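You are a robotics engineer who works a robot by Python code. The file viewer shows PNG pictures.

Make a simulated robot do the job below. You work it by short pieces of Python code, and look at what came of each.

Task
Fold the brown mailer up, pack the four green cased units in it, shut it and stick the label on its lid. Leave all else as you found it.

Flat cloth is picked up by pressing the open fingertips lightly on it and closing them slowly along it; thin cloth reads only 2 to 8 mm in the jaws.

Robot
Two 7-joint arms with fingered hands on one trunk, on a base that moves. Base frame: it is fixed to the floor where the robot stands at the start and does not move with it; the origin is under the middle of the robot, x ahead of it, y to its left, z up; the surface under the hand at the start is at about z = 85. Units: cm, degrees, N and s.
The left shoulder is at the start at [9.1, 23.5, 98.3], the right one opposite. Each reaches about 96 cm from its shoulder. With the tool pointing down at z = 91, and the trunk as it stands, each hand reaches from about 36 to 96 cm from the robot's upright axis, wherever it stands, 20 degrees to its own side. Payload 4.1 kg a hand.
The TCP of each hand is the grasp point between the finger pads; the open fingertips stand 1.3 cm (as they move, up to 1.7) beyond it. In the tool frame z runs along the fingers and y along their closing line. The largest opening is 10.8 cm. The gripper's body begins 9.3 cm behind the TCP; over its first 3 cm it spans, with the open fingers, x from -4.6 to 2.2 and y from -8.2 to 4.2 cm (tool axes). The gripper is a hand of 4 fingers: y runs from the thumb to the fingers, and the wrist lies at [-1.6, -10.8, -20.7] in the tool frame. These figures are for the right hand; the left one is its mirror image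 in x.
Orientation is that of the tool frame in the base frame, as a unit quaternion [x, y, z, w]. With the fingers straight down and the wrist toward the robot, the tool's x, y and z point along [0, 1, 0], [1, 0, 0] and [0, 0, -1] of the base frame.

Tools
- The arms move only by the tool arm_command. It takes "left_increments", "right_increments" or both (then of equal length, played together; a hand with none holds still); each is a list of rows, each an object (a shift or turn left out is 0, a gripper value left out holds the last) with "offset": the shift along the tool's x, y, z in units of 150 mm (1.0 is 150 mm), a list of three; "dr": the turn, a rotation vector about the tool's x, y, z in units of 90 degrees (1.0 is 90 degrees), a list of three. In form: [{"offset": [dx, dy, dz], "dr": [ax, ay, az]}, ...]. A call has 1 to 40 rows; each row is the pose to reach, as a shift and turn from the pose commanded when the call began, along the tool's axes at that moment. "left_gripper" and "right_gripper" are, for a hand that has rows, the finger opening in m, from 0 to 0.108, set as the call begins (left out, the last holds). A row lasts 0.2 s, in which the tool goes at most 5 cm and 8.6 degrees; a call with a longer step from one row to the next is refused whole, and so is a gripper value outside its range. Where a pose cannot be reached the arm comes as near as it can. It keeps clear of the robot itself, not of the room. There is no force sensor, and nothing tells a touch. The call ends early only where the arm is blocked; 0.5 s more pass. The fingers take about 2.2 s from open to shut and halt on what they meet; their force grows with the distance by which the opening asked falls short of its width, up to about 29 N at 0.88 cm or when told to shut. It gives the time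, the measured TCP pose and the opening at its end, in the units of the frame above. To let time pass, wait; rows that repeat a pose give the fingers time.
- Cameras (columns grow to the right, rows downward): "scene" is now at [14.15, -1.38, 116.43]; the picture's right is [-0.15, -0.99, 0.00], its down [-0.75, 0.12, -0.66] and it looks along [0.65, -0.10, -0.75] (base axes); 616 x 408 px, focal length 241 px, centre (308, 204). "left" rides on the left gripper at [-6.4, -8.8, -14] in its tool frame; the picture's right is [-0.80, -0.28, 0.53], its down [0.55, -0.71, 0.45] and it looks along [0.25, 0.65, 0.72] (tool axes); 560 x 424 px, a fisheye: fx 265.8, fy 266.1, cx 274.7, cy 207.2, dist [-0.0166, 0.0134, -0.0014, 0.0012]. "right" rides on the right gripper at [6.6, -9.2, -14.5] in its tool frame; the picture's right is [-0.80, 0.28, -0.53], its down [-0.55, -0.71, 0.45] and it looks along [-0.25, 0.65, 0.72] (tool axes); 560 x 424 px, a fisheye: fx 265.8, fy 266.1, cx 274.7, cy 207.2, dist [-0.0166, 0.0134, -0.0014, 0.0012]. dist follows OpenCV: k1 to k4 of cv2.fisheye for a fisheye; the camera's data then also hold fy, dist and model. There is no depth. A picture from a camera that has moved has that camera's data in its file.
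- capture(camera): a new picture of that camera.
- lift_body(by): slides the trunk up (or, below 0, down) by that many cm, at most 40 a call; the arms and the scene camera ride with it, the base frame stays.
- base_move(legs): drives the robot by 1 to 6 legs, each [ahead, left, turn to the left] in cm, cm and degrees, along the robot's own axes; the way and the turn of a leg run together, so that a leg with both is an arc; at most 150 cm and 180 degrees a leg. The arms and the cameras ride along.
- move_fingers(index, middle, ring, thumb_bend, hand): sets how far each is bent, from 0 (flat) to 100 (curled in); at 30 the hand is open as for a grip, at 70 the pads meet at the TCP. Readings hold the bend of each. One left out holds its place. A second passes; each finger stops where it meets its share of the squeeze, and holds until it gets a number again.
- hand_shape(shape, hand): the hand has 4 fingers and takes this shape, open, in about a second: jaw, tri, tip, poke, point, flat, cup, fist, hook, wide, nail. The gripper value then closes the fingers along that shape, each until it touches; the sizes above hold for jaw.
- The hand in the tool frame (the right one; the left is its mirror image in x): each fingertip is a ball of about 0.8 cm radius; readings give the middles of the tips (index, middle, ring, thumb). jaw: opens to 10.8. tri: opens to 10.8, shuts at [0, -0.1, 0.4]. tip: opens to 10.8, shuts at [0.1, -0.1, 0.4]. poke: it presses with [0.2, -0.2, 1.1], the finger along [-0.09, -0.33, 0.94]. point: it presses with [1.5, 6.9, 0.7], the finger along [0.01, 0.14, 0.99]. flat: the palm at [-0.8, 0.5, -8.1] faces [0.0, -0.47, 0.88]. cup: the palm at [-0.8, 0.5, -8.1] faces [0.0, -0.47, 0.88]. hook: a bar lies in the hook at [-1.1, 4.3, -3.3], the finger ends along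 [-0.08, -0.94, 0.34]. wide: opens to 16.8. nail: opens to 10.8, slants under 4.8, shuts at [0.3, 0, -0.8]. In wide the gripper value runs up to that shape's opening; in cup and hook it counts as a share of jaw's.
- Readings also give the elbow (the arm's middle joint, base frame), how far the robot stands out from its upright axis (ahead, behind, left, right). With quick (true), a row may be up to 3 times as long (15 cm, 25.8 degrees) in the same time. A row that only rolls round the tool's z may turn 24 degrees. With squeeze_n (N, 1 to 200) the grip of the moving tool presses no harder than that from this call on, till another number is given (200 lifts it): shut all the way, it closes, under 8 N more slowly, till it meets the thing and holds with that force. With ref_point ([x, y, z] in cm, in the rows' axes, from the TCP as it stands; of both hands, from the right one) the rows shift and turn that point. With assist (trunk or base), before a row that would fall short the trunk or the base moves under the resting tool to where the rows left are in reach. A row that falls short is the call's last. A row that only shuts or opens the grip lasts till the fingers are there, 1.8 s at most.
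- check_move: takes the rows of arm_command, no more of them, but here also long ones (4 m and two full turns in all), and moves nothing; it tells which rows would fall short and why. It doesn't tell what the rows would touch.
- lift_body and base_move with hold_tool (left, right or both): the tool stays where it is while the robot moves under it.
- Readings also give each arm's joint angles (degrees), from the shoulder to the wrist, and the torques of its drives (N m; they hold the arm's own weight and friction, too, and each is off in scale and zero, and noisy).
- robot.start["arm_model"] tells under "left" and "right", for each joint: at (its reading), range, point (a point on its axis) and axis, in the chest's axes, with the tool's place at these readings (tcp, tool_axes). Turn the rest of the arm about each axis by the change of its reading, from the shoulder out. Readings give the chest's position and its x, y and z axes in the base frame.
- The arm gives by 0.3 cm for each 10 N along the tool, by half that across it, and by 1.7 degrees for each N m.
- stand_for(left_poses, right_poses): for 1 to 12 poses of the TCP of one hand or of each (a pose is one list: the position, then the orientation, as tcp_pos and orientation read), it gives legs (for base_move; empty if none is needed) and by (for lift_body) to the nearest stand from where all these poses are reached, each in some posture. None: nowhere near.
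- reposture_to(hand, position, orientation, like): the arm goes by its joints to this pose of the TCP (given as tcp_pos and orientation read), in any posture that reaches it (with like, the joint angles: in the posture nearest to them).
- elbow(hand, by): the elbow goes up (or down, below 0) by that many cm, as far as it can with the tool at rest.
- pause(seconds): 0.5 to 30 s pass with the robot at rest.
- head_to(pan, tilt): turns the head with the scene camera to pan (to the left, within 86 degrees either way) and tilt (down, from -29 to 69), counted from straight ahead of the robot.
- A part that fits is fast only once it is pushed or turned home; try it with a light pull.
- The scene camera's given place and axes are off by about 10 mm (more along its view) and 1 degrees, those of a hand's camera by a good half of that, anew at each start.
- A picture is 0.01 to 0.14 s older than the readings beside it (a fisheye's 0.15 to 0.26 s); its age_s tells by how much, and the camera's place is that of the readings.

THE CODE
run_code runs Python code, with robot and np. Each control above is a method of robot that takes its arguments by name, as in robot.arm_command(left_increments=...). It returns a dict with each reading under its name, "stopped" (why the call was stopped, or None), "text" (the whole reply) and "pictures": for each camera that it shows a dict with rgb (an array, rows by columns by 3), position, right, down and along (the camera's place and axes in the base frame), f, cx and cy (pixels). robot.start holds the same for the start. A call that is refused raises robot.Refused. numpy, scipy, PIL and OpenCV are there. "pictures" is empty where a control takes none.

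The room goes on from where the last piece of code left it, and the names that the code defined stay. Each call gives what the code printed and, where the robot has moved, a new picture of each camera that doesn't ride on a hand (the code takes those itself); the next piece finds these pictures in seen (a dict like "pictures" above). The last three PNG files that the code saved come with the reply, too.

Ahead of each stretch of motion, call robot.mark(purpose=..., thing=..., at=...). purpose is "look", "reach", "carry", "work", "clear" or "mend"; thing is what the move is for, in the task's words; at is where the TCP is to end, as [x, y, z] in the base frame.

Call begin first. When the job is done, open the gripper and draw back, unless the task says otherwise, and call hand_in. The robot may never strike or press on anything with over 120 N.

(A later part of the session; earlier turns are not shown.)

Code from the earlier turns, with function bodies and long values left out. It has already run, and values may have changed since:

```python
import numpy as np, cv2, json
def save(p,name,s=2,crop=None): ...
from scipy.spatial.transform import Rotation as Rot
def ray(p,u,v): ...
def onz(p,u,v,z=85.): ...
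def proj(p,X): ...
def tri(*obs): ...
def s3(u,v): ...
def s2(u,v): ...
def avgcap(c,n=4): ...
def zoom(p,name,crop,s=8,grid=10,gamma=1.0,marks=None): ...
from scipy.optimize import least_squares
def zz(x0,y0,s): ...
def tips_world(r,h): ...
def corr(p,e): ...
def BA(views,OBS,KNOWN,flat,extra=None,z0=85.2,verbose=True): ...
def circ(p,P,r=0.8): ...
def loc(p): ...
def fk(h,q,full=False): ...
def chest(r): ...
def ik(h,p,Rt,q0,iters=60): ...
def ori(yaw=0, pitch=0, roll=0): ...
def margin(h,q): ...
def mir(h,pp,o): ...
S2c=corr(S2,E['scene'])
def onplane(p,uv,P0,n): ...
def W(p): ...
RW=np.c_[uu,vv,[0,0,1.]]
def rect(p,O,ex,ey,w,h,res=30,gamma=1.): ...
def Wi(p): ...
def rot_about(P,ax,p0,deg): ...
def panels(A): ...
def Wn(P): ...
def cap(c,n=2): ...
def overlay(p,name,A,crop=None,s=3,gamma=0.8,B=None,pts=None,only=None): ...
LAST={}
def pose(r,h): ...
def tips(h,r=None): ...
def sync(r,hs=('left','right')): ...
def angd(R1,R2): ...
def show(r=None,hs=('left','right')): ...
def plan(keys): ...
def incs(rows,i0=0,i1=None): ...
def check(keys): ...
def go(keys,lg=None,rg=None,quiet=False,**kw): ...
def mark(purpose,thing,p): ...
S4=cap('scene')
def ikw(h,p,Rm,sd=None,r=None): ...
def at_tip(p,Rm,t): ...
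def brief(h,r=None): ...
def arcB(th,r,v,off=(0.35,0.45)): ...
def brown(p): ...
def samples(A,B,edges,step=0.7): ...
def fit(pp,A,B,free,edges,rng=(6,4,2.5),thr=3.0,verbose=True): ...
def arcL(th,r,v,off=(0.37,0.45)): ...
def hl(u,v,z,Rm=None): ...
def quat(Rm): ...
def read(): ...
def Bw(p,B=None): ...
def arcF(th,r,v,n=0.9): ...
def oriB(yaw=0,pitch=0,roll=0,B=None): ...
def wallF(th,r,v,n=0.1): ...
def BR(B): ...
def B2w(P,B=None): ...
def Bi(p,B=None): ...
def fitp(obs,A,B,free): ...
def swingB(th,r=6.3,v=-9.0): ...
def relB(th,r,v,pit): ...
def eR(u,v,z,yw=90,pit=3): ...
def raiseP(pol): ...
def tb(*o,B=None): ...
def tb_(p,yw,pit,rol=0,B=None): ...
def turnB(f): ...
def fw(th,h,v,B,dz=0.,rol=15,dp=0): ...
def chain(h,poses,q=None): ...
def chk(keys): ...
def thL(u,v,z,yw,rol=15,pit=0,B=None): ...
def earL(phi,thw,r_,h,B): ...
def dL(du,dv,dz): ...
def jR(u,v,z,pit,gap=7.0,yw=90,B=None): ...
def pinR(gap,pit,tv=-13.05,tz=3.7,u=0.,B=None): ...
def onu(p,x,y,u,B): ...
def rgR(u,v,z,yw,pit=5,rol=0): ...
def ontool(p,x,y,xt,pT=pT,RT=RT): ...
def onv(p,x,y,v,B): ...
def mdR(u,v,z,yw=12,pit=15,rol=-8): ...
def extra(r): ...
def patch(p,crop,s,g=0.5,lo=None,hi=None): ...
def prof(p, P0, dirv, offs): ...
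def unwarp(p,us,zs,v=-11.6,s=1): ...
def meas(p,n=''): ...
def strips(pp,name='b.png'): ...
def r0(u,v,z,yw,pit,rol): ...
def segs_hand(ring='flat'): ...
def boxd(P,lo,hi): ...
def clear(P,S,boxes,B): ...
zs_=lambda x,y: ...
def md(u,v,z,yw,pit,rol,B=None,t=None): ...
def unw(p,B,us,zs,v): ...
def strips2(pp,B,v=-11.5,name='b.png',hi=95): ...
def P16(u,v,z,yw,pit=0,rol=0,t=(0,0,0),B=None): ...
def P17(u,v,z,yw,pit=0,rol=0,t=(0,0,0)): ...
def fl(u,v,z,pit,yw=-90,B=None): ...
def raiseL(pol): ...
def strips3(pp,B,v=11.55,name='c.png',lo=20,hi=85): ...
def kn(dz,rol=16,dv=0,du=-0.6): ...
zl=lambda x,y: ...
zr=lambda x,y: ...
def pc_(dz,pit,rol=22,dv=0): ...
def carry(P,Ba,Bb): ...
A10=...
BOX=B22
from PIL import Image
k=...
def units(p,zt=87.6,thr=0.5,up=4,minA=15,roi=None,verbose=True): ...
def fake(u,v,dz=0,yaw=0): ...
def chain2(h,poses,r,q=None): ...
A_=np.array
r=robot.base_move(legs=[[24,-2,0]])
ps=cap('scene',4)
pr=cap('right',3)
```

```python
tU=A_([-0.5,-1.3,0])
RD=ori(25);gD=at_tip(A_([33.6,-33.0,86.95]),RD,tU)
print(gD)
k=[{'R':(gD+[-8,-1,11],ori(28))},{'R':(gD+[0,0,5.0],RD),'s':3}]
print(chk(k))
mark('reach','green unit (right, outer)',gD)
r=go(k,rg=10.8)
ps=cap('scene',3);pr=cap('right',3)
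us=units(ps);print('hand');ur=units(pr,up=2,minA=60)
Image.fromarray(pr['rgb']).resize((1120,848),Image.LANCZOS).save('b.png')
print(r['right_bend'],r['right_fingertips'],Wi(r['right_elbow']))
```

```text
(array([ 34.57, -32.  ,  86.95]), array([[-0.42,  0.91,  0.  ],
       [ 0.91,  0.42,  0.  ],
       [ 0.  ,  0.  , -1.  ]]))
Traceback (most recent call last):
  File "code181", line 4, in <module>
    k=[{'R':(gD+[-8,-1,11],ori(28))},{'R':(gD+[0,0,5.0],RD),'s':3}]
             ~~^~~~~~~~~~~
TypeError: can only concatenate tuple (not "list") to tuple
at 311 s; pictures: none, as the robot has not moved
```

```python
gD=at_tip(A_([33.6,-33.0,86.95]),RD,tU)[0]
k=[{'R':(gD+[-8,-1,11],ori(28))},{'R':(gD+[0,0,5.0],RD),'s':3}]
print(chk(k))
mark('reach','green unit (right, outer)',gD)
r=go(k,rg=10.8)
ps=cap('scene',3);pr=cap('right',3)
us=units(ps);print('hand');ur=units(pr,up=2,minA=60)
Image.fromarray(pr['rgb']).resize((1120,848),Image.LANCZOS).save('b.png')
print(r['right_bend'],r['right_fingertips'],Wi(r['right_elbow']))
```

```text
OK
t 314.0 stopped None
right jaw p [ 34.6  -31.74  92.02] err [0.04 0.26 0.07] ang 0.3 gap 10.3 bend [30.0, 30.0, 30.0, 33.0]
   tips [[39.87, -28.4, 91.68], [40.61, -29.98, 91.62], [41.43, -31.71, 91.86], [29.42, -34.93, 91.81]] 
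   q [70.7, 56.9, -73.5, 89.8, 69.3, -47.3, 29.8] tq [24.37, 9.14, 11.29, -1.22, -1.1, 0.74, -0.1] elbow [ -4. -56. 116.]
  unit at u 36.20 v 62.12  L 10.36 W 6.63 long-axis 51.2 px [ 92. 137.]
  unit at u 43.32 v -92.97  L 5.06 W 1.95 long-axis -32.8 px [557. 132.]
  unit at u 33.67 v -33.14  L 10.39 W 6.90 long-axis -64.5 px [388. 147.]
hand
  unit at u 38.94 v -17.81  L 9.88 W 6.48 long-axis -80.7 px [195. 145.]
  unit at u 34.31 v -33.05  L 9.49 W 6.50 long-axis -64.7 px [252. 299.]
[30.0, 30.0, 30.0, 33.0] [[0.78, 6.19, 0.32], [-0.96, 6.19, 0.37], [-2.87, 6.19, 0.13], [-0.68, -6.05, 0.23]] [ -3.95 -55.67 116.06]
at 314 s; pictures: scene, b.png
```

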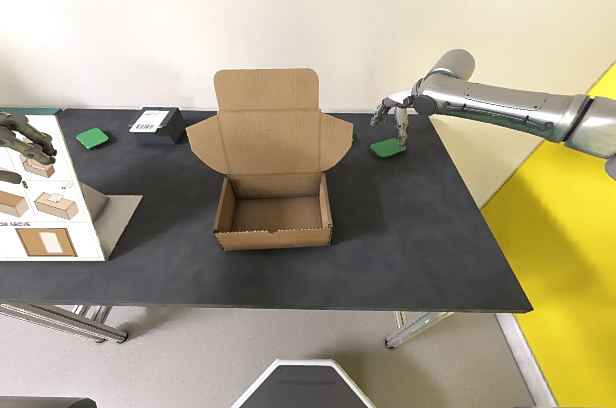

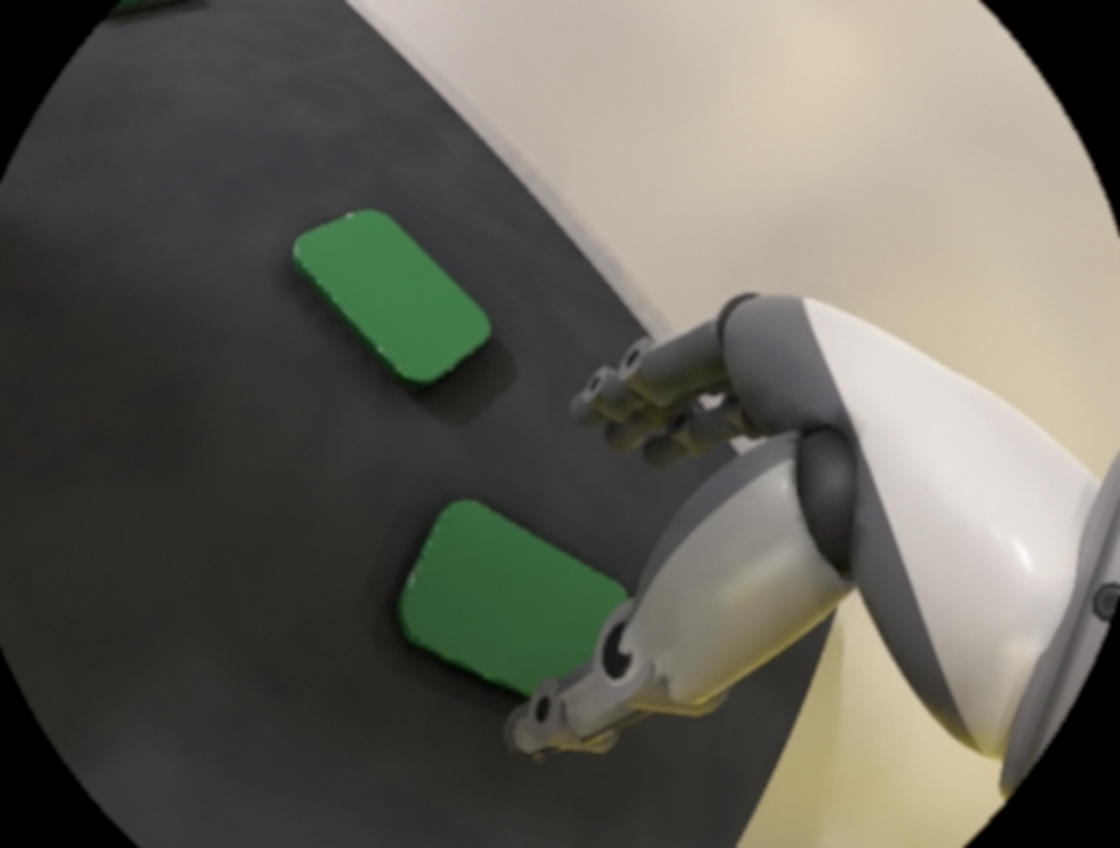

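```python
for zt in (86.6,87.0,87.3,87.6):
    print('zt',zt);units(ps,zt);units(S4,zt);print(' hand');units(pr,zt,up=2,minA=60)
print(Wi(pr['position']))
zoom(pr,'a.png',(130,90,280,220),7,gamma=0.5)
zoom(pr,'b.png',(185,235,335,385),6,gamma=0.5)
zoom(ps,'c.png',(360,125,420,170),16,gamma=0.55)
```

```text
zt 86.6
  unit at u 37.56 v 63.60  L 10.57 W 6.77 long-axis 51.2 px [ 92. 137.]
  unit at u 44.84 v -94.74  L 5.17 W 1.99 long-axis -32.8 px [557. 132.]
  unit at u 34.98 v -33.66  L 10.61 W 7.04 long-axis -64.5 px [388. 147.]
  unit at u 39.80 v -17.09  L 10.90 W 6.97 long-axis -80.5 px [356. 113.]
  unit at u 38.02 v 59.84  L 5.43 W 1.93 long-axis 30.3 px [145. 113.]
  unit at u 34.82 v 22.64  L 10.66 W 6.90 long-axis 10.9 px [245. 119.]
  unit at u 34.96 v -33.36  L 11.15 W 6.85 long-axis -65.1 px [403. 121.]
 hand
  unit at u 39.75 v -17.23  L 10.41 W 6.83 long-axis -80.7 px [195. 145.]
  unit at u 34.87 v -33.29  L 10.00 W 6.85 long-axis -64.7 px [252. 299.]
zt 87.0
  unit at u 37.02 v 63.00  L 10.49 W 6.72 long-axis 51.2 px [ 92. 137.]
  unit at u 44.23 v -94.03  L 5.12 W 1.97 long-axis -32.8 px [557. 132.]
  unit at u 34.46 v -33.45  L 10.52 W 6.99 long-axis -64.5 px [388. 147.]
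  unit at u 39.12 v -16.95  L 10.81 W 6.91 long-axis -80.5 px [356. 113.]
  unit at u 37.35 v 59.34  L 5.38 W 1.92 long-axis 30.3 px [145. 113.]
  unit at u 34.18 v 22.45  L 10.57 W 6.84 long-axis 10.9 px [245. 119.]
  unit at u 34.31 v -33.09  L 11.06 W 6.80 long-axis -65.1 px [403. 121.]
 hand
  unit at u 39.42 v -17.46  L 10.20 W 6.69 long-axis -80.7 px [195. 145.]
  unit at u 34.64 v -33.20  L 9.80 W 6.71 long-axis -64.7 px [252. 299.]
zt 87.3
  unit at u 36.61 v 62.56  L 10.42 W 6.68 long-axis 51.2 px [ 92. 137.]
  unit at u 43.78 v -93.50  L 5.09 W 1.96 long-axis -32.8 px [557. 132.]
  unit at u 34.06 v -33.29  L 10.45 W 6.94 long-axis -64.5 px [388. 147.]
  unit at u 38.60 v -16.84  L 10.74 W 6.87 long-axis -80.5 px [356. 113.]
  unit at u 36.84 v 58.96  L 5.35 W 1.91 long-axis 30.3 px [145. 113.]
  unit at u 33.69 v 22.31  L 10.51 W 6.80 long-axis 10.9 px [245. 119.]
  unit at u 33.83 v -32.88  L 10.99 W 6.75 long-axis -65.1 px [403. 121.]
 hand
  unit at u 39.18 v -17.64  L 10.04 W 6.58 long-axis -80.7 px [195. 145.]
  unit at u 34.48 v -33.12  L 9.65 W 6.60 long-axis -64.7 px [252. 299.]
zt 87.6
  unit at u 36.20 v 62.12  L 10.36 W 6.63 long-axis 51.2 px [ 92. 137.]
  unit at u 43.32 v -92.97  L 5.06 W 1.95 long-axis -32.8 px [557. 132.]
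  unit at u 33.67 v -33.14  L 10.39 W 6.90 long-axis -64.5 px [388. 147.]
  unit at u 38.09 v -16.74  L 10.67 W 6.83 long-axis -80.5 px [356. 113.]
  unit at u 36.34 v 58.58  L 5.31 W 1.89 long-axis 30.3 px [145. 113.]
  unit at u 33.21 v 22.16  L 10.44 W 6.76 long-axis 10.9 px [245. 119.]
  unit at u 33.34 v -32.68  L 10.92 W 6.71 long-axis -65.1 px [403. 121.]
 hand
  unit at u 38.94 v -17.81  L 9.88 W 6.48 long-axis -80.7 px [195. 145.]
  unit at u 34.31 v -33.05  L 9.49 W 6.50 long-axis -64.7 px [252. 299.]
[ 23.99 -28.56 106.23]
at 314 s; pictures: a.png, b.png, c.png
```

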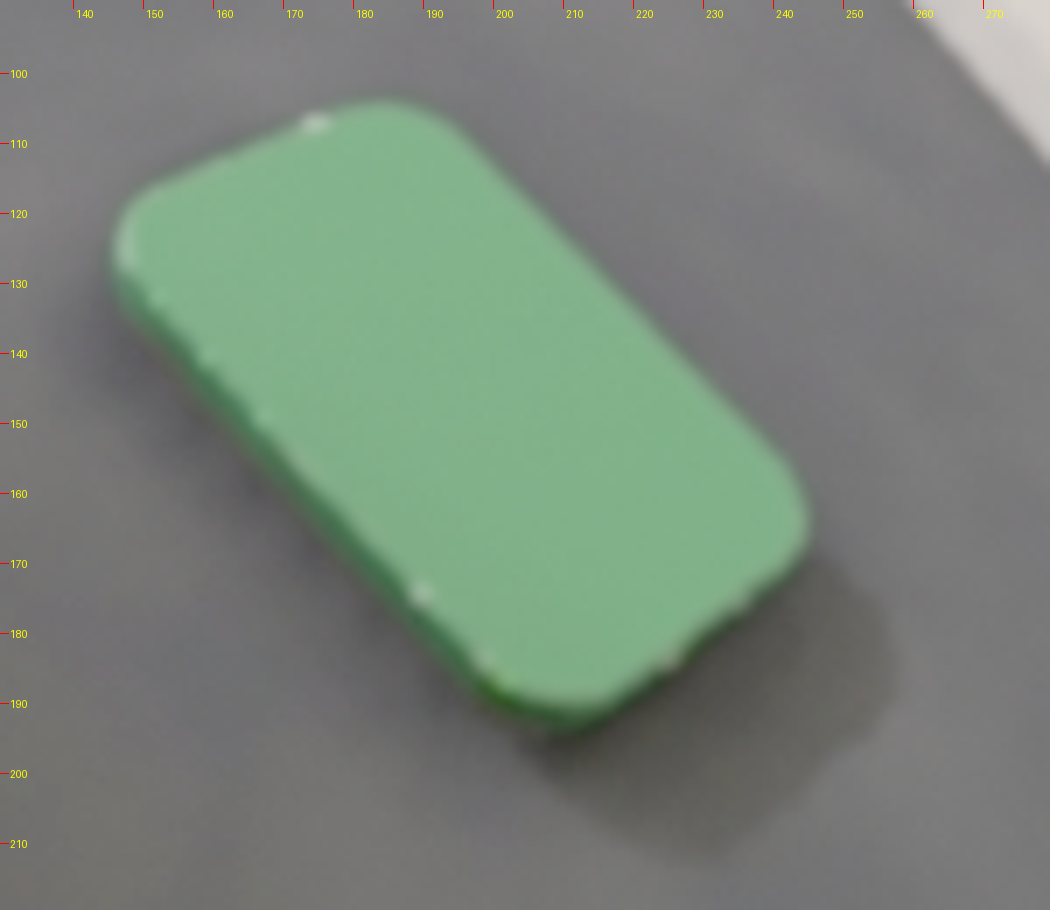

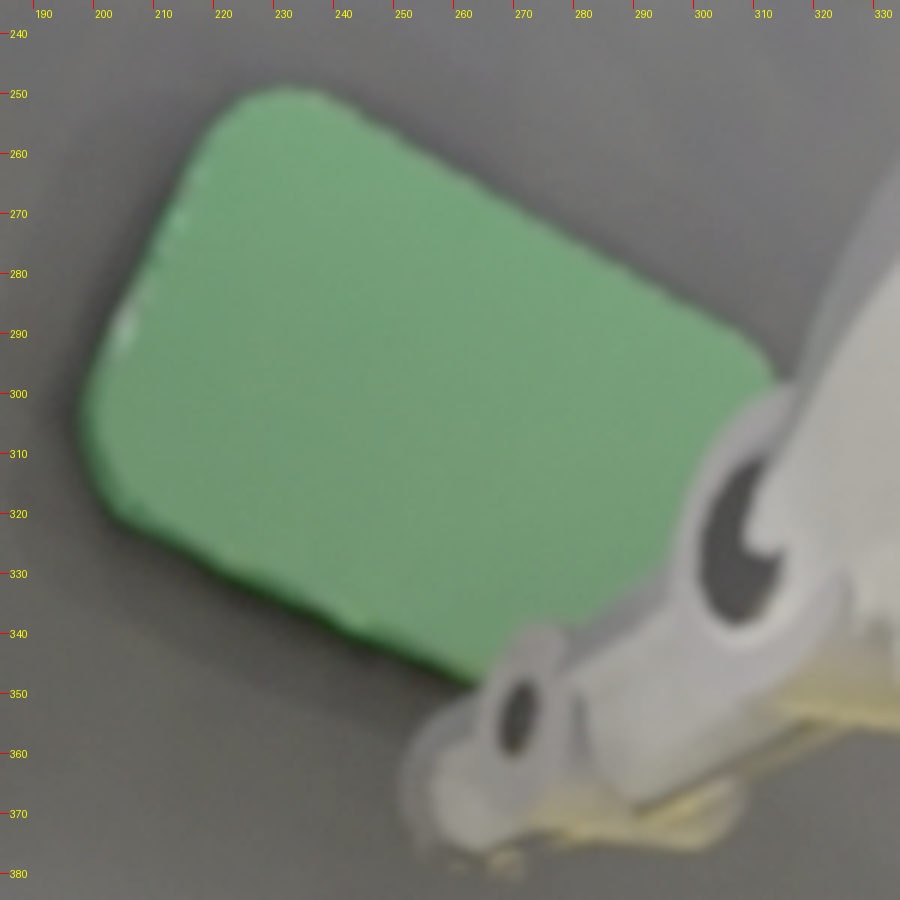

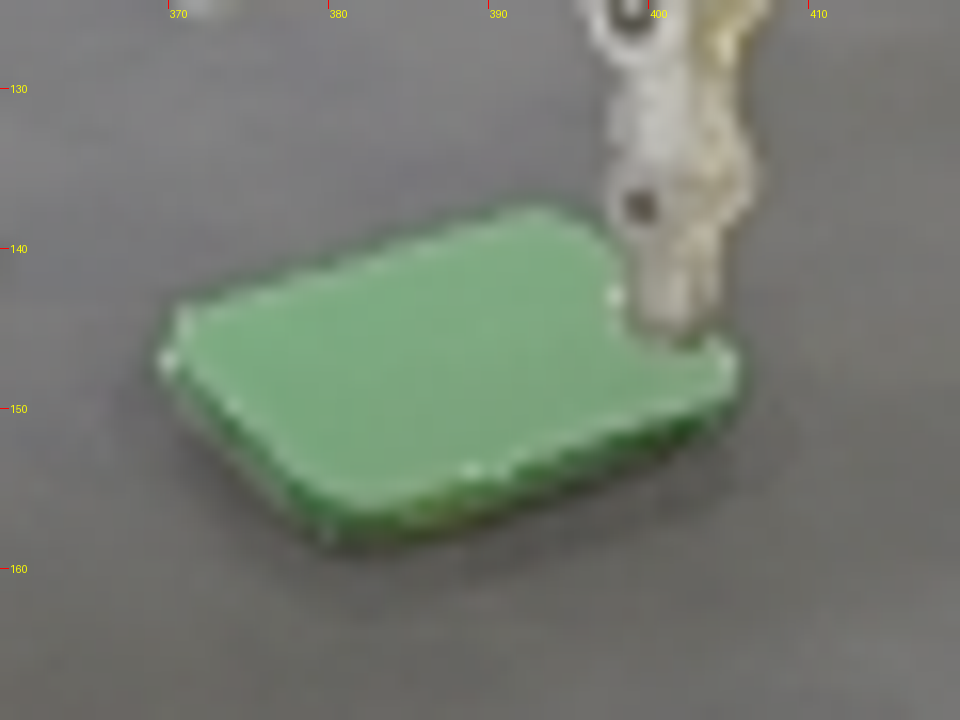

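```python
RD=ori(25.3)
gD=at_tip(A_([34.8,-33.4,86.75]),RD,A_([-0.5,-1.25,0]))[0]
k=[{'R':(gD+[0,0,2.2],RD),'s':3},{'R':(gD,RD),'s':1.2}]
print(chk(k))
mark('reach','green unit (right, outer)',gD)
r=go(k)
r=go([{'R':(gD,RD)}],rg=0,squeeze_n=20)
ps=cap('scene',3);pr=cap('right',3)
Image.fromarray(pr['rgb']).resize((1120,848),Image.LANCZOS).save('b.png')
print(r['right_bend'],r['right_fingertips'],Wi(r['right_elbow']))
for zt in (86.9,): units(pr,zt,up=2,minA=60)
```

```text
OK
t 315.4 stopped None
right jaw p [ 35.68 -32.27  86.82] err [-0.04  0.15  0.07] ang 0.3 gap 10.3 bend [30.0, 30.0, 30.0, 33.0]
   tips [[40.95, -28.93, 86.48], [41.69, -30.5, 86.42], [42.5, -32.23, 86.66], [30.49, -35.45, 86.61]] 
   q [67.1, 53.3, -74.1, 84.1, 67.4, -43.4, 27.5] tq [24.78, 9.93, 10.85, -0.63, -1.11, 0.76, -0.04] elbow [ -3. -54. 114.]
t 317.7 stopped None
right jaw p [ 35.61 -32.41  86.87] err [-0.11  0.01  0.12] ang 0.5 gap 6.03 bend [47.0, 47.0, 48.0, 49.0]
   tips [[38.79, -29.86, 86.48], [39.54, -31.59, 86.46], [40.2, -33.2, 86.85], [32.27, -34.39, 86.65]] 
   q [67.2, 53.3, -74.1, 84.0, 67.5, -43.5, 27.4] tq [24.83, 8.41, 10.48, -0.94, -0.88, 0.67, -0.13] elbow [ -4. -54. 113.]
[47.0, 47.0, 48.0, 49.0] [[0.97, 3.96, 0.38], [-0.91, 3.91, 0.4], [-2.65, 3.83, 0.01], [-0.4, -3.86, 0.23]] [ -3.53 -54.25 113.49]
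  unit at u 39.44 v -17.55  L 10.22 W 6.76 long-axis -80.2 px [201. 109.]
  unit at u 35.49 v -32.06  L 8.38 W 6.78 long-axis -66.7 px [269. 269.]
at 318 s; pictures: scene, b.png
```

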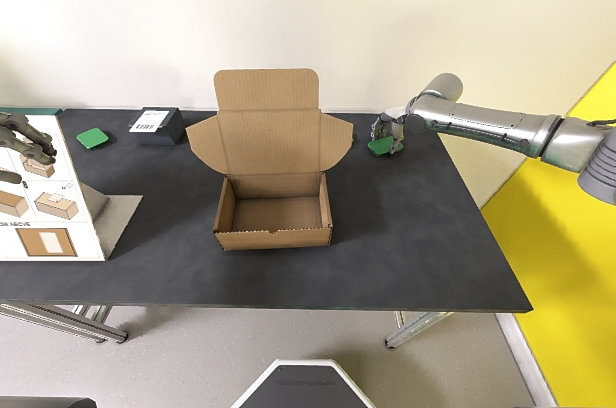

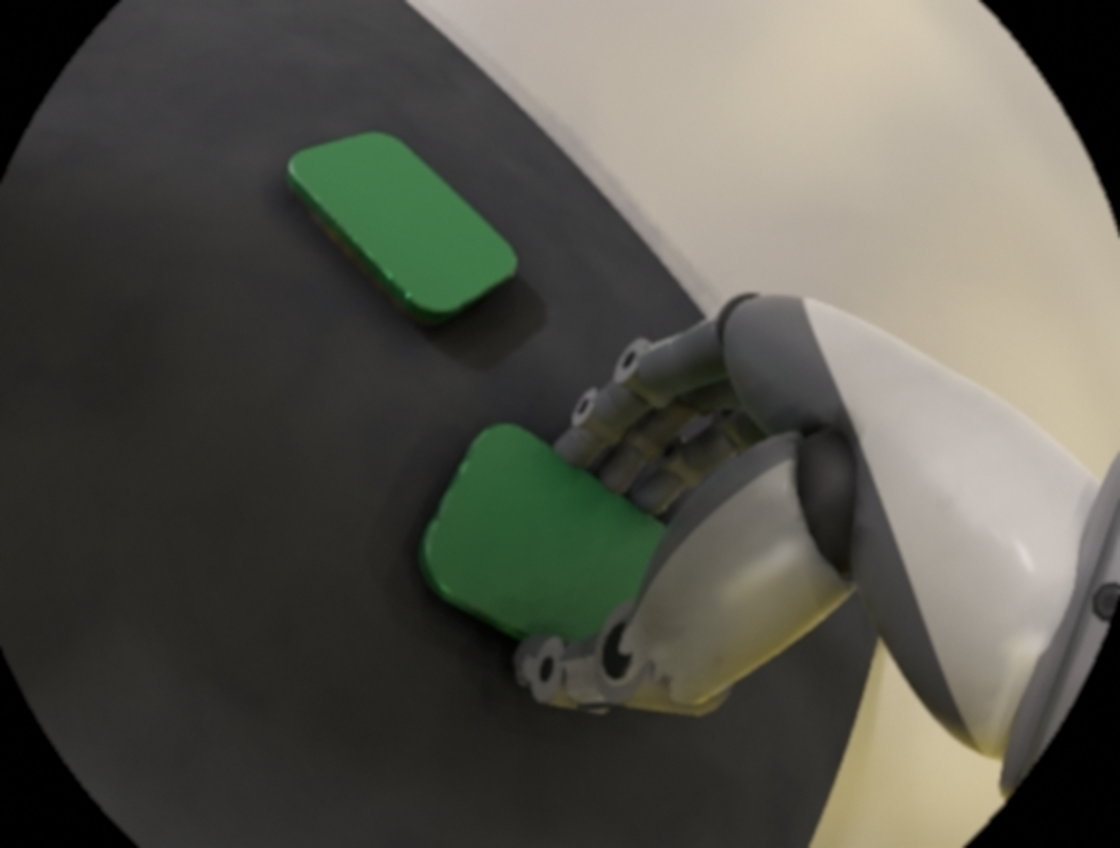

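```python
pr=cap('right',6)
def ubox(u,v,ang,z,L=10.25,Wd=6.75,rc=1.2):
    P=[]
    for sx,sy,a0 in [(1,1,0),(-1,1,90),(-1,-1,180),(1,-1,270)]:
        for a in np.radians(np.linspace(a0,a0+90,5)):
            P.append([sx*(L/2-rc)+rc*np.cos(a),sy*(Wd/2-rc)+rc*np.sin(a),0])
    P=np.array(P)@Rot.from_euler('z',ang,degrees=True).as_matrix().T+[u,v,z]
    return P
mk=np.vstack([proj(pr,Wn(ubox(39.44,-17.55,-80.2,z))) for z in (86.9,85.3)])
zoom(pr,'a.png',(130,55,280,185),7,gamma=0.45,marks=mk)
zoom(pr,'b.png',(130,55,280,185),7,gamma=0.45)
```

```text
at 318 s; pictures: a.png, b.png
```

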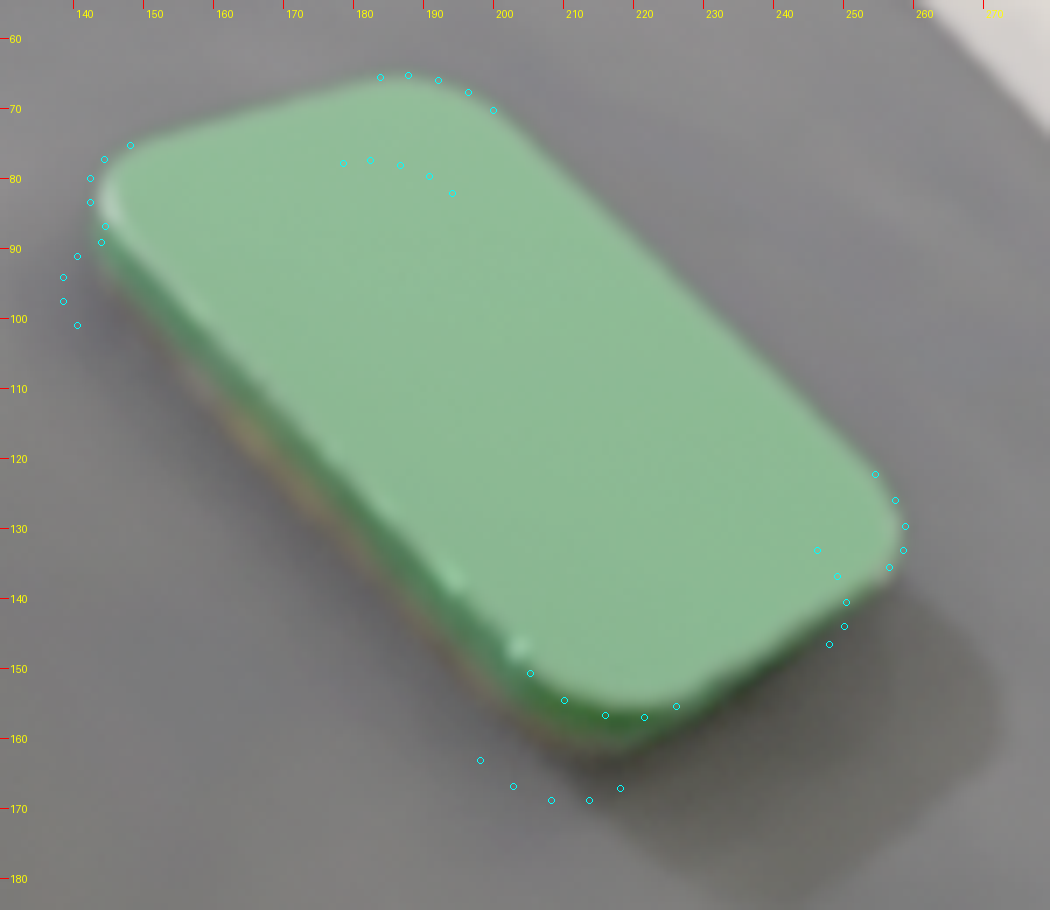

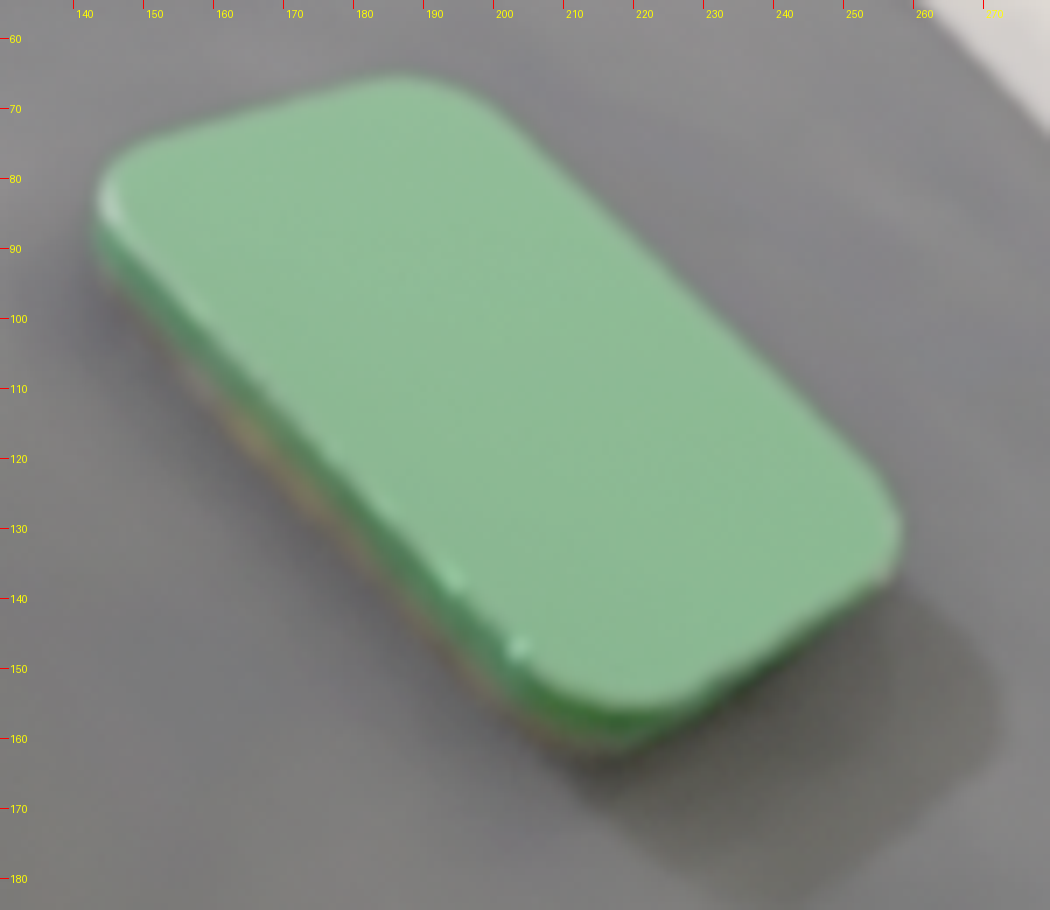

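```python
k=[{'R':(gD+[0,0,2.5],RD),'s':1.5},{'R':(A_([31,-33,95.5]),ori(33))},{'R':(A_([17,-30.5,98.5]),ori(57))},{'R':(A_([8.5,-21,98.5]),ori(80))},{'R':P16(0.8,-3,98-85.55,90,B=BOX)}]
print(k[-1],chk(k))
```

```text
{'R': (array([ 6.97, -3.45, 98.  ]), array([[-1.  , -0.08,  0.  ],
       [-0.08,  1.  ,  0.  ],
       [ 0.  ,  0.  , -1.  ]]))} OK
at 318 s; pictures: scene
```

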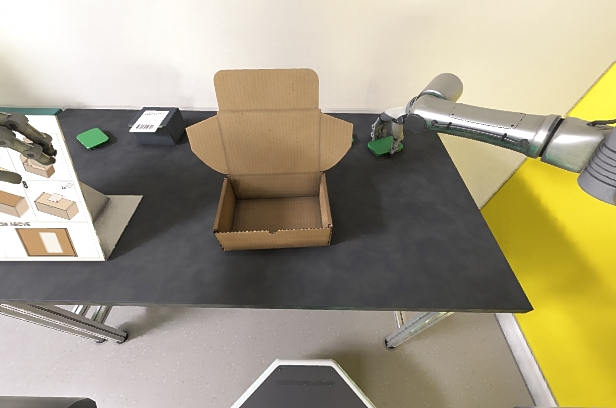

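```python
prD=pr;poseD=pose(r,'right')
k[-1]={'R':P16(0.3,-3,98-85.55,90,B=BOX)}
mark('carry','green unit 1 into the mailer',P16(0.3,-2,1.5,90,B=BOX)[0])
r=go(k)
ps=cap('scene',6);pr=cap('right',4);pl=cap('left',4)
print(r['right_bend'],r['right_fingertips'],Wi(r['right_elbow']))
zoom(ps,'a.png',(230,110,350,215),9,gamma=0.7)
Image.fromarray(pr['rgb']).resize((1120,848),Image.LANCZOS).save('b.png')
Image.fromarray(pl['rgb']).resize((1120,848),Image.LANCZOS).save('c.png')
```

```text
t 321.7 stopped None
right jaw p [ 6.76 -3.66 97.93] err [ 0.3  -0.18 -0.07] ang 0.3 gap 4.78 bend [50.0, 50.0, 51.0, 55.0]
   tips [[5.62, -0.37, 97.6], [7.46, -0.05, 97.6], [9.16, 0.02, 97.92], [7.29, -7.07, 97.62]] 
   q [80.4, 45.9, -70.9, 123.2, 90.5, -52.3, -1.6] tq [21.49, 5.94, 11.75, -0.96, -0.96, 0.95, -0.06] elbow [  1. -48. 119.]
[50.0, 50.0, 51.0, 55.0] [[0.89, 3.37, 0.33], [-0.97, 3.55, 0.34], [-2.67, 3.49, 0.03], [-0.26, -3.44, 0.3]] [  0.8  -47.99 119.11]
at 322 s; pictures: scene, a.png, b.png, c.png
```

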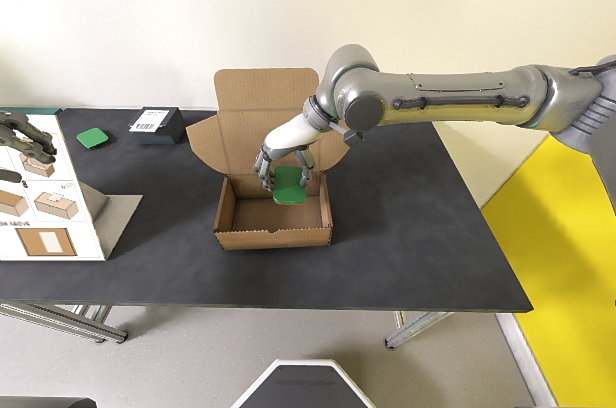

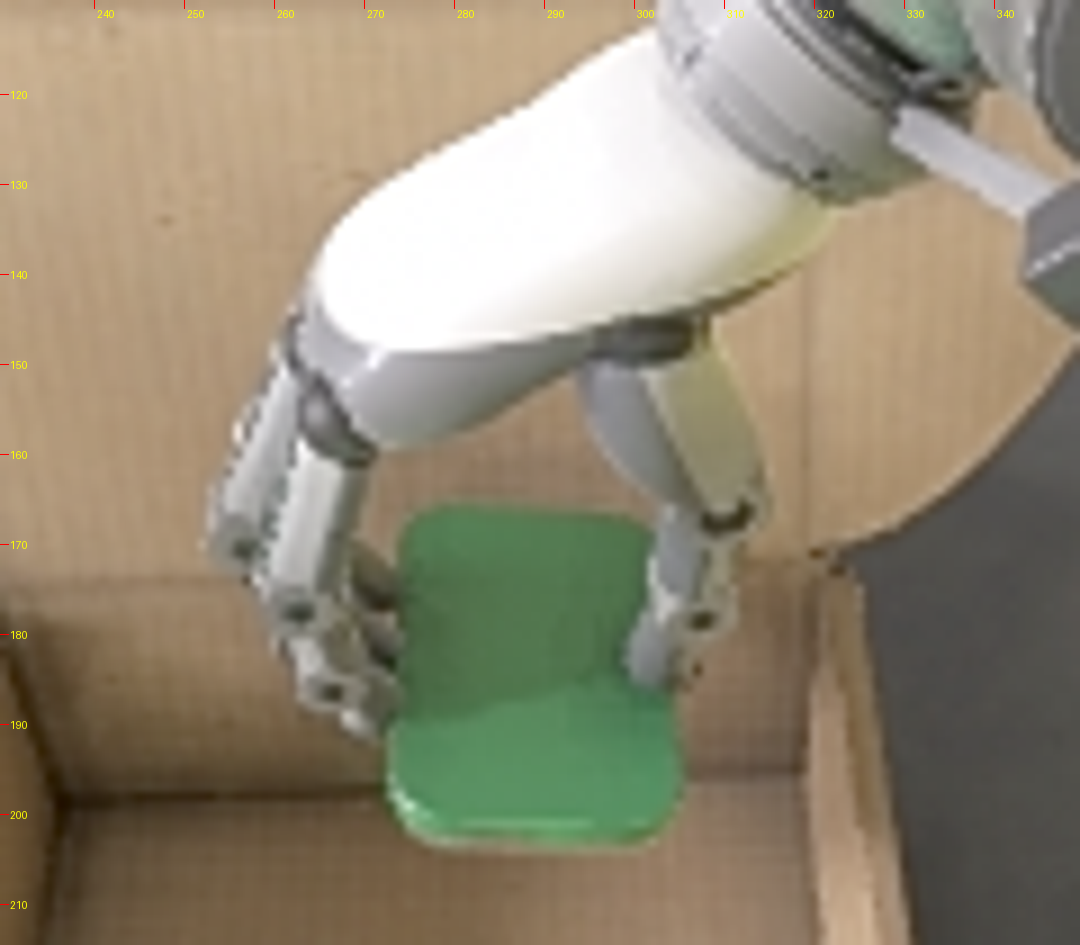

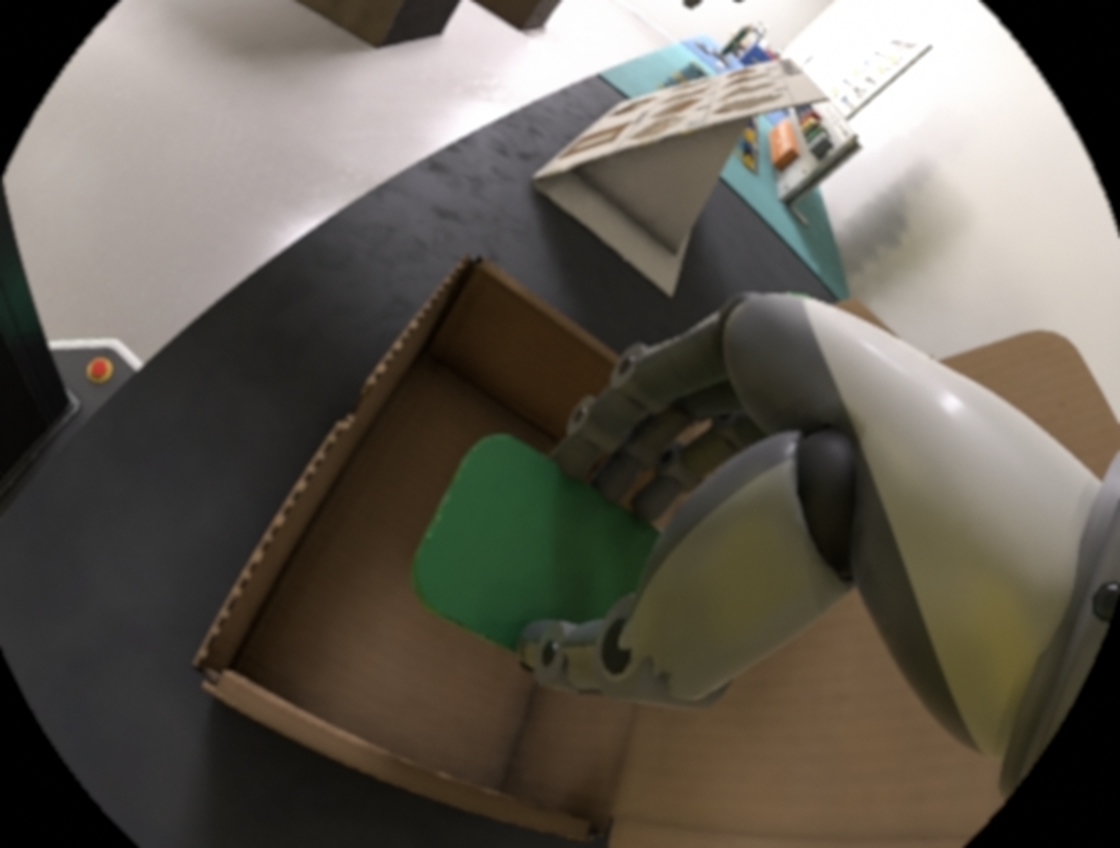

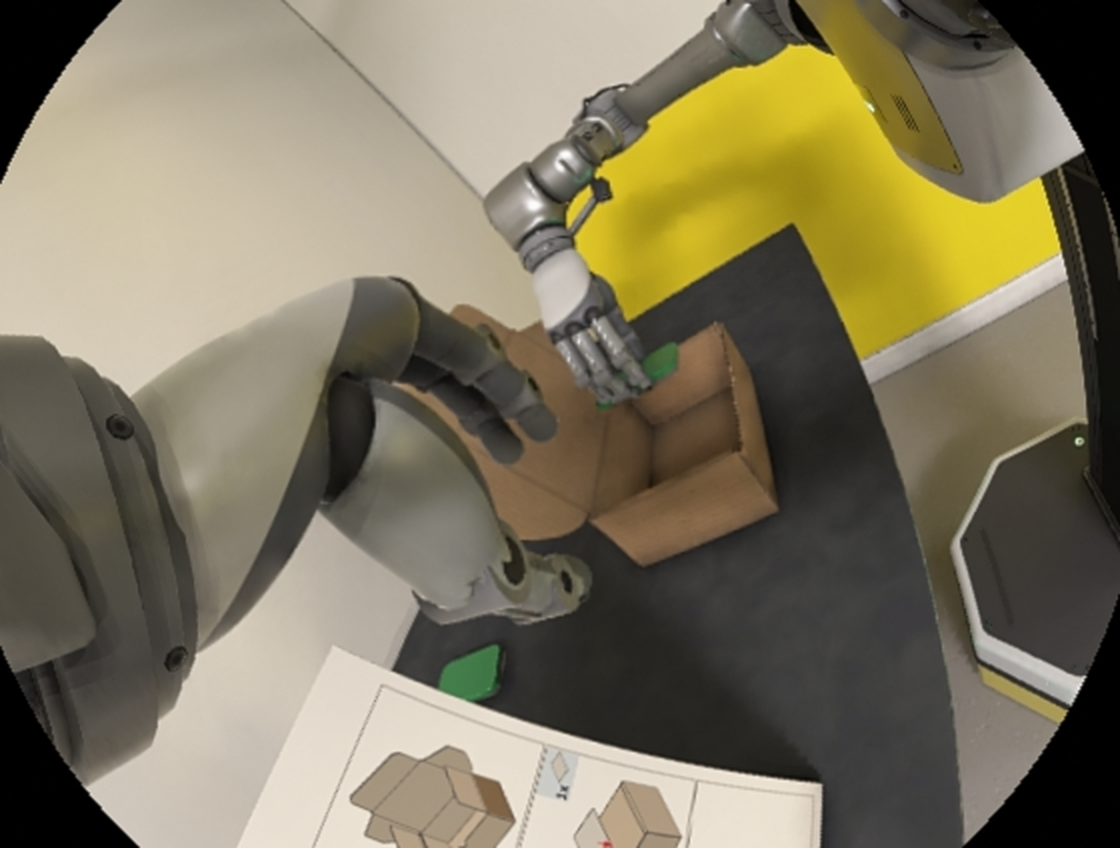

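```python
def gcontour(p,near,up=4,rad=90):
    a=cv2.resize(p['rgb'].astype(np.float32),None,fx=up,fy=up,interpolation=cv2.INTER_CUBIC)
    g=(a[...,1]-(a[...,0]+a[...,2])/2)/(a.sum(2)+30)
    x,y=[int(t*up) for t in near]
    g0=np.median(g[y-2*up:y+2*up,x-2*up:x+2*up])
    m=(g>0.5*g0).astype(np.uint8)
    n,lab=cv2.connectedComponents(m)
    mi=(lab==lab[y,x]).astype(np.uint8)
    cs,_=cv2.findContours(mi,cv2.RETR_EXTERNAL,cv2.CHAIN_APPROX_NONE)
    return (max(cs,key=len)[:,0,:]+.5)/up-.5
def utop(x,L,Wd,z=0,rc=1.35,n=7):
    P=[]
    for sx,sy,a0 in [(1,1,0),(-1,1,90),(-1,-1,180),(1,-1,270)]:
        for a in np.radians(np.linspace(a0,a0+90,n)):
            P.append([sx*(L/2-rc)+rc*np.cos(a),sy*(Wd/2-rc)+rc*np.sin(a),z])
    return np.array(P)@Rot.from_euler('ZYX',x[3:6],degrees=True).as_matrix().T+x[:3]
def sil(p,x,L,Wd,hg=0.65):
    uv=proj(p,Wn(np.vstack([utop(x,L,Wd,-0.08),utop(x,L,Wd,-hg)])))
    return cv2.convexHull(uv.astype(np.float32))
def fitU(obs,x0,L=10.1,Wd=6.55,free=(0,1,2,3,4,5),size=False):
    x0=np.array(x0,float)
    def un(z):
        x=x0.copy();x[list(free)]=z[:len(free)]
        return (x,)+((z[-2],z[-1]) if size else (L,Wd))
    def res(z):
        x,l,w=un(z);o=[]
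        for p,c in obs:
            H=sil(p,x,l,w)
            d=np.array([cv2.pointPolygonTest(H,(float(a),float(b)),True) for a,b in c])
            d=np.where(d>0,1.2*np.tanh(d/1.2),d)   # inside: may be occlusion
            o.append(d)
        return np.concatenate(o)
    z0=np.r_[x0[list(free)],[L,Wd] if size else []]
    s=least_squares(res,z0,diff_step=None,x_scale=1,jac=lambda z:np.array([(res(z+e)-res(z-e))/(2*e.sum()) for e in np.eye(len(z))*0.04]).T,loss='soft_l1',f_scale=0.7,max_nfev=40)
    x,l,w=un(s.x);print('fit',x.round(2),round(l,2),round(w,2),'med',np.median(abs(s.fun)).round(2));return x,l,w
cS=gcontour(ps,(288,194))[::6];cR=gcontour(pr,(250,275))[::16]
x,l,w=fitU([(ps,cS),(pr,cR)],[7.2,-3.7,97.6,4,0,0],size=True)
x,l,w=fitU([(ps,cS),(pr,cR)],[7.2,-3.7,97.6,4,0,0])
zoom(ps,'a.png',(255,150,325,215),14,gamma=0.7,marks=sil(ps,x,l,w)[:,0])
zoom(pr,'b.png',(190,195,350,345),6,gamma=0.5,marks=sil(pr,x,l,w)[:,0])
zoom(pl,'c.png',(275,150,360,225),12,gamma=0.7,marks=sil(pl,x,l,w)[:,0])
```

```text
fit [ 7.42 -9.64 97.33  2.85 -1.16  6.3 ] 10.08 17.76 med 0.57
fit [ 7.18 -4.1  97.92  3.87 -0.56  7.59] 10.1 6.55 med 0.36
at 322 s; pictures: a.png, b.png, c.png
```

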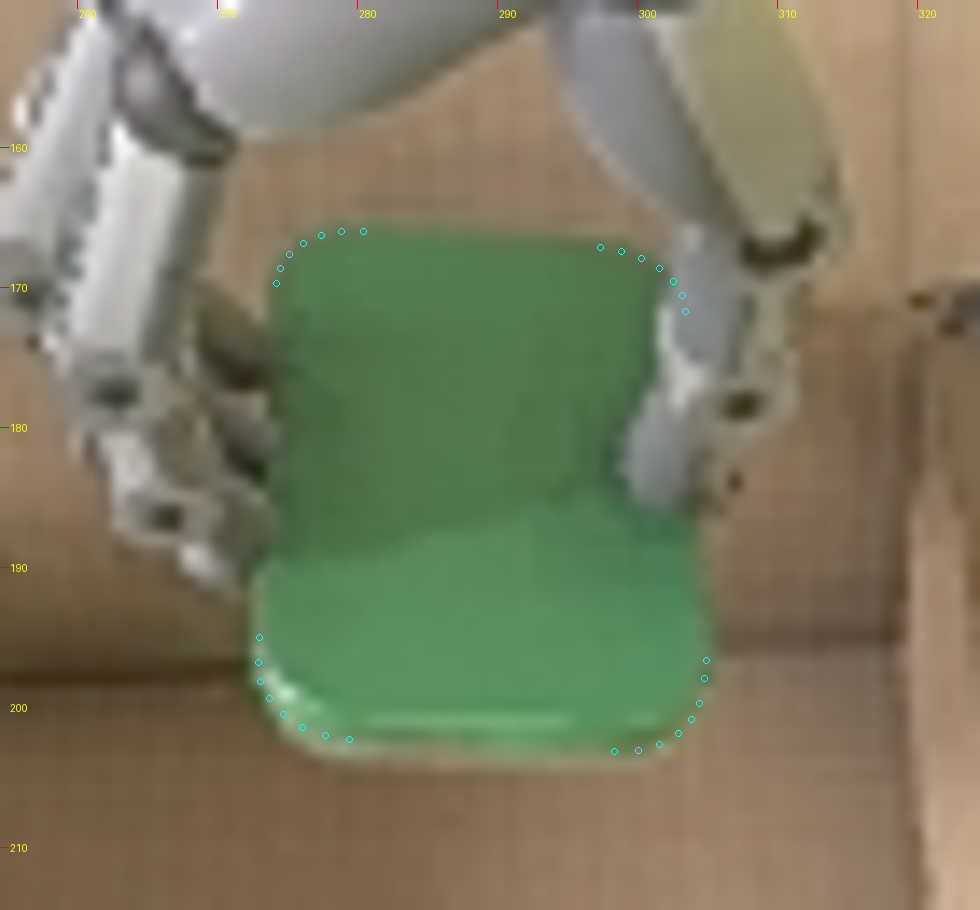

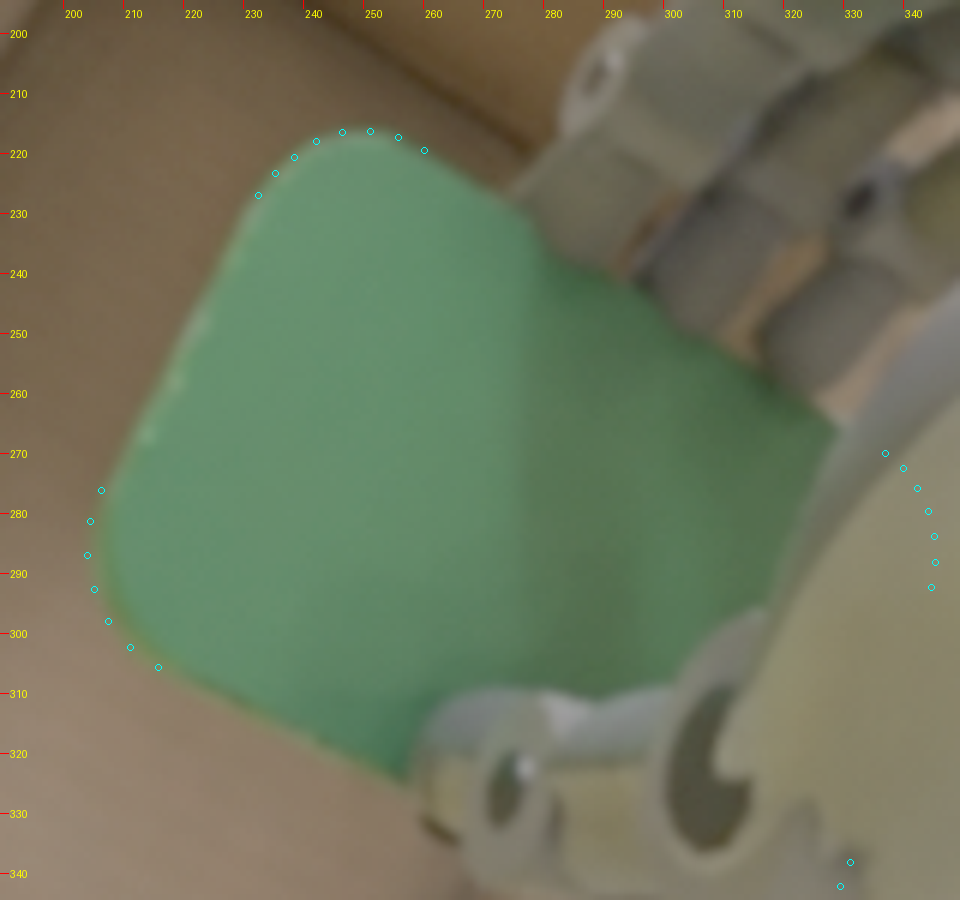

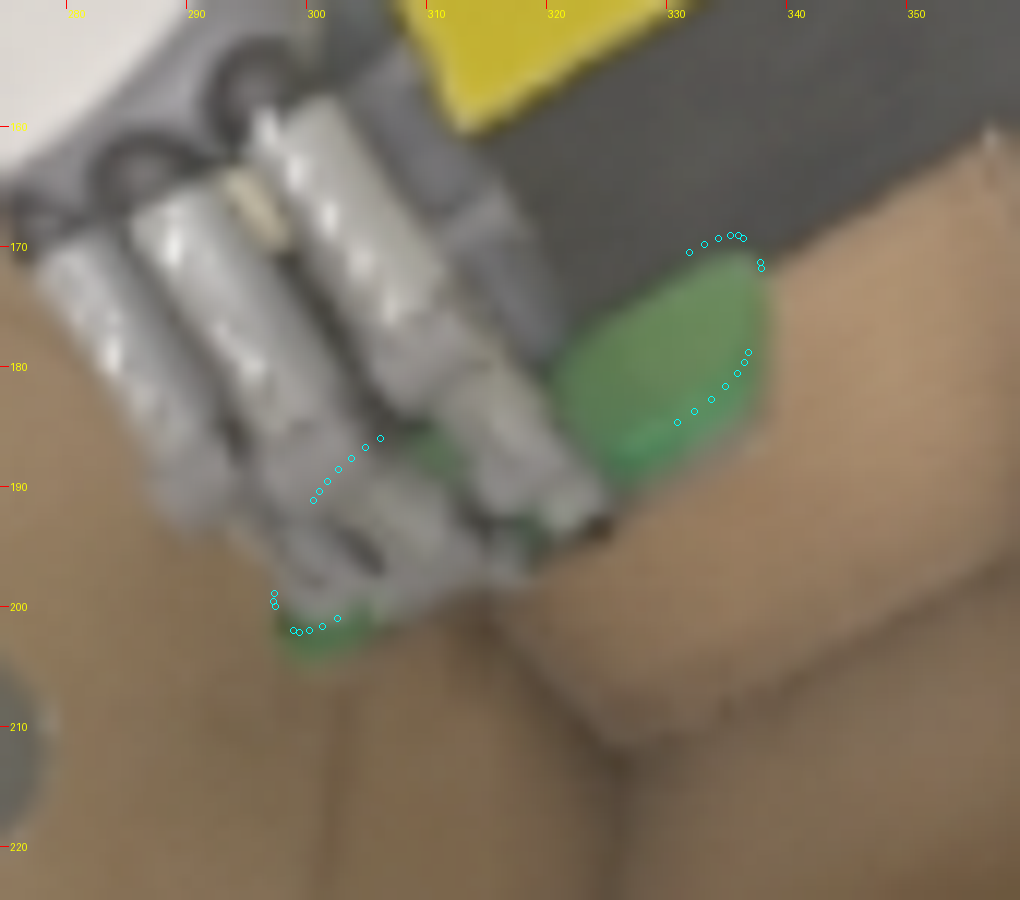

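```python
Pp=P16(1.0,-1.3,87.2-85.55,90,-6.5,B=BOX)
k=[{'R':P16(0.9,-1.6,4.5,90,-6.5,B=BOX),'s':2.5},{'R':Pp,'s':1.0}]
print(chk(k))
mark('carry','green unit 1 into the mailer',Pp[0])
r=go(k)
ps=cap('scene',6);pr=cap('right',4)
print(r['right_bend'],r['right_fingertips'])
cR=gcontour(pr,(250,275))[::16]
x,l,w=fitU([(pr,cR)],[7.6,-2.1,87.1,4,0,0],free=(0,1,2,3,5))
zoom(ps,'a.png',(220,150,340,255),9,gamma=0.7,marks=sil(ps,x,l,w)[:,0])
zoom(pr,'b.png',(130,150,400,400),4,gamma=0.5,marks=sil(pr,x,l,w)[:,0])
```

```text
OK
t 323.4 stopped None
right jaw p [ 7.1  -1.69 87.39] err [0.07 0.05 0.19] ang 0.1 gap 4.78 bend [50.0, 50.0, 51.0, 55.0]
   tips [[5.97, 1.55, 86.68], [7.81, 1.86, 86.65], [9.5, 1.97, 86.96], [7.62, -5.11, 87.48]] 
   q [75.6, 36.8, -79.6, 116.5, 78.4, -53.0, 0.2] tq [21.42, 5.5, 10.08, 0.56, -0.73, 0.55, -0.13] elbow [  2. -44. 114.]
[50.0, 50.0, 51.0, 55.0] [[0.89, 3.37, 0.33], [-0.97, 3.55, 0.34], [-2.67, 3.49, 0.03], [-0.26, -3.44, 0.3]]
fit [  7.57  -2.68  88.62   3.41   0.   -10.34] 10.1 6.55 med 0.51
at 323 s; pictures: scene, a.png, b.png
```

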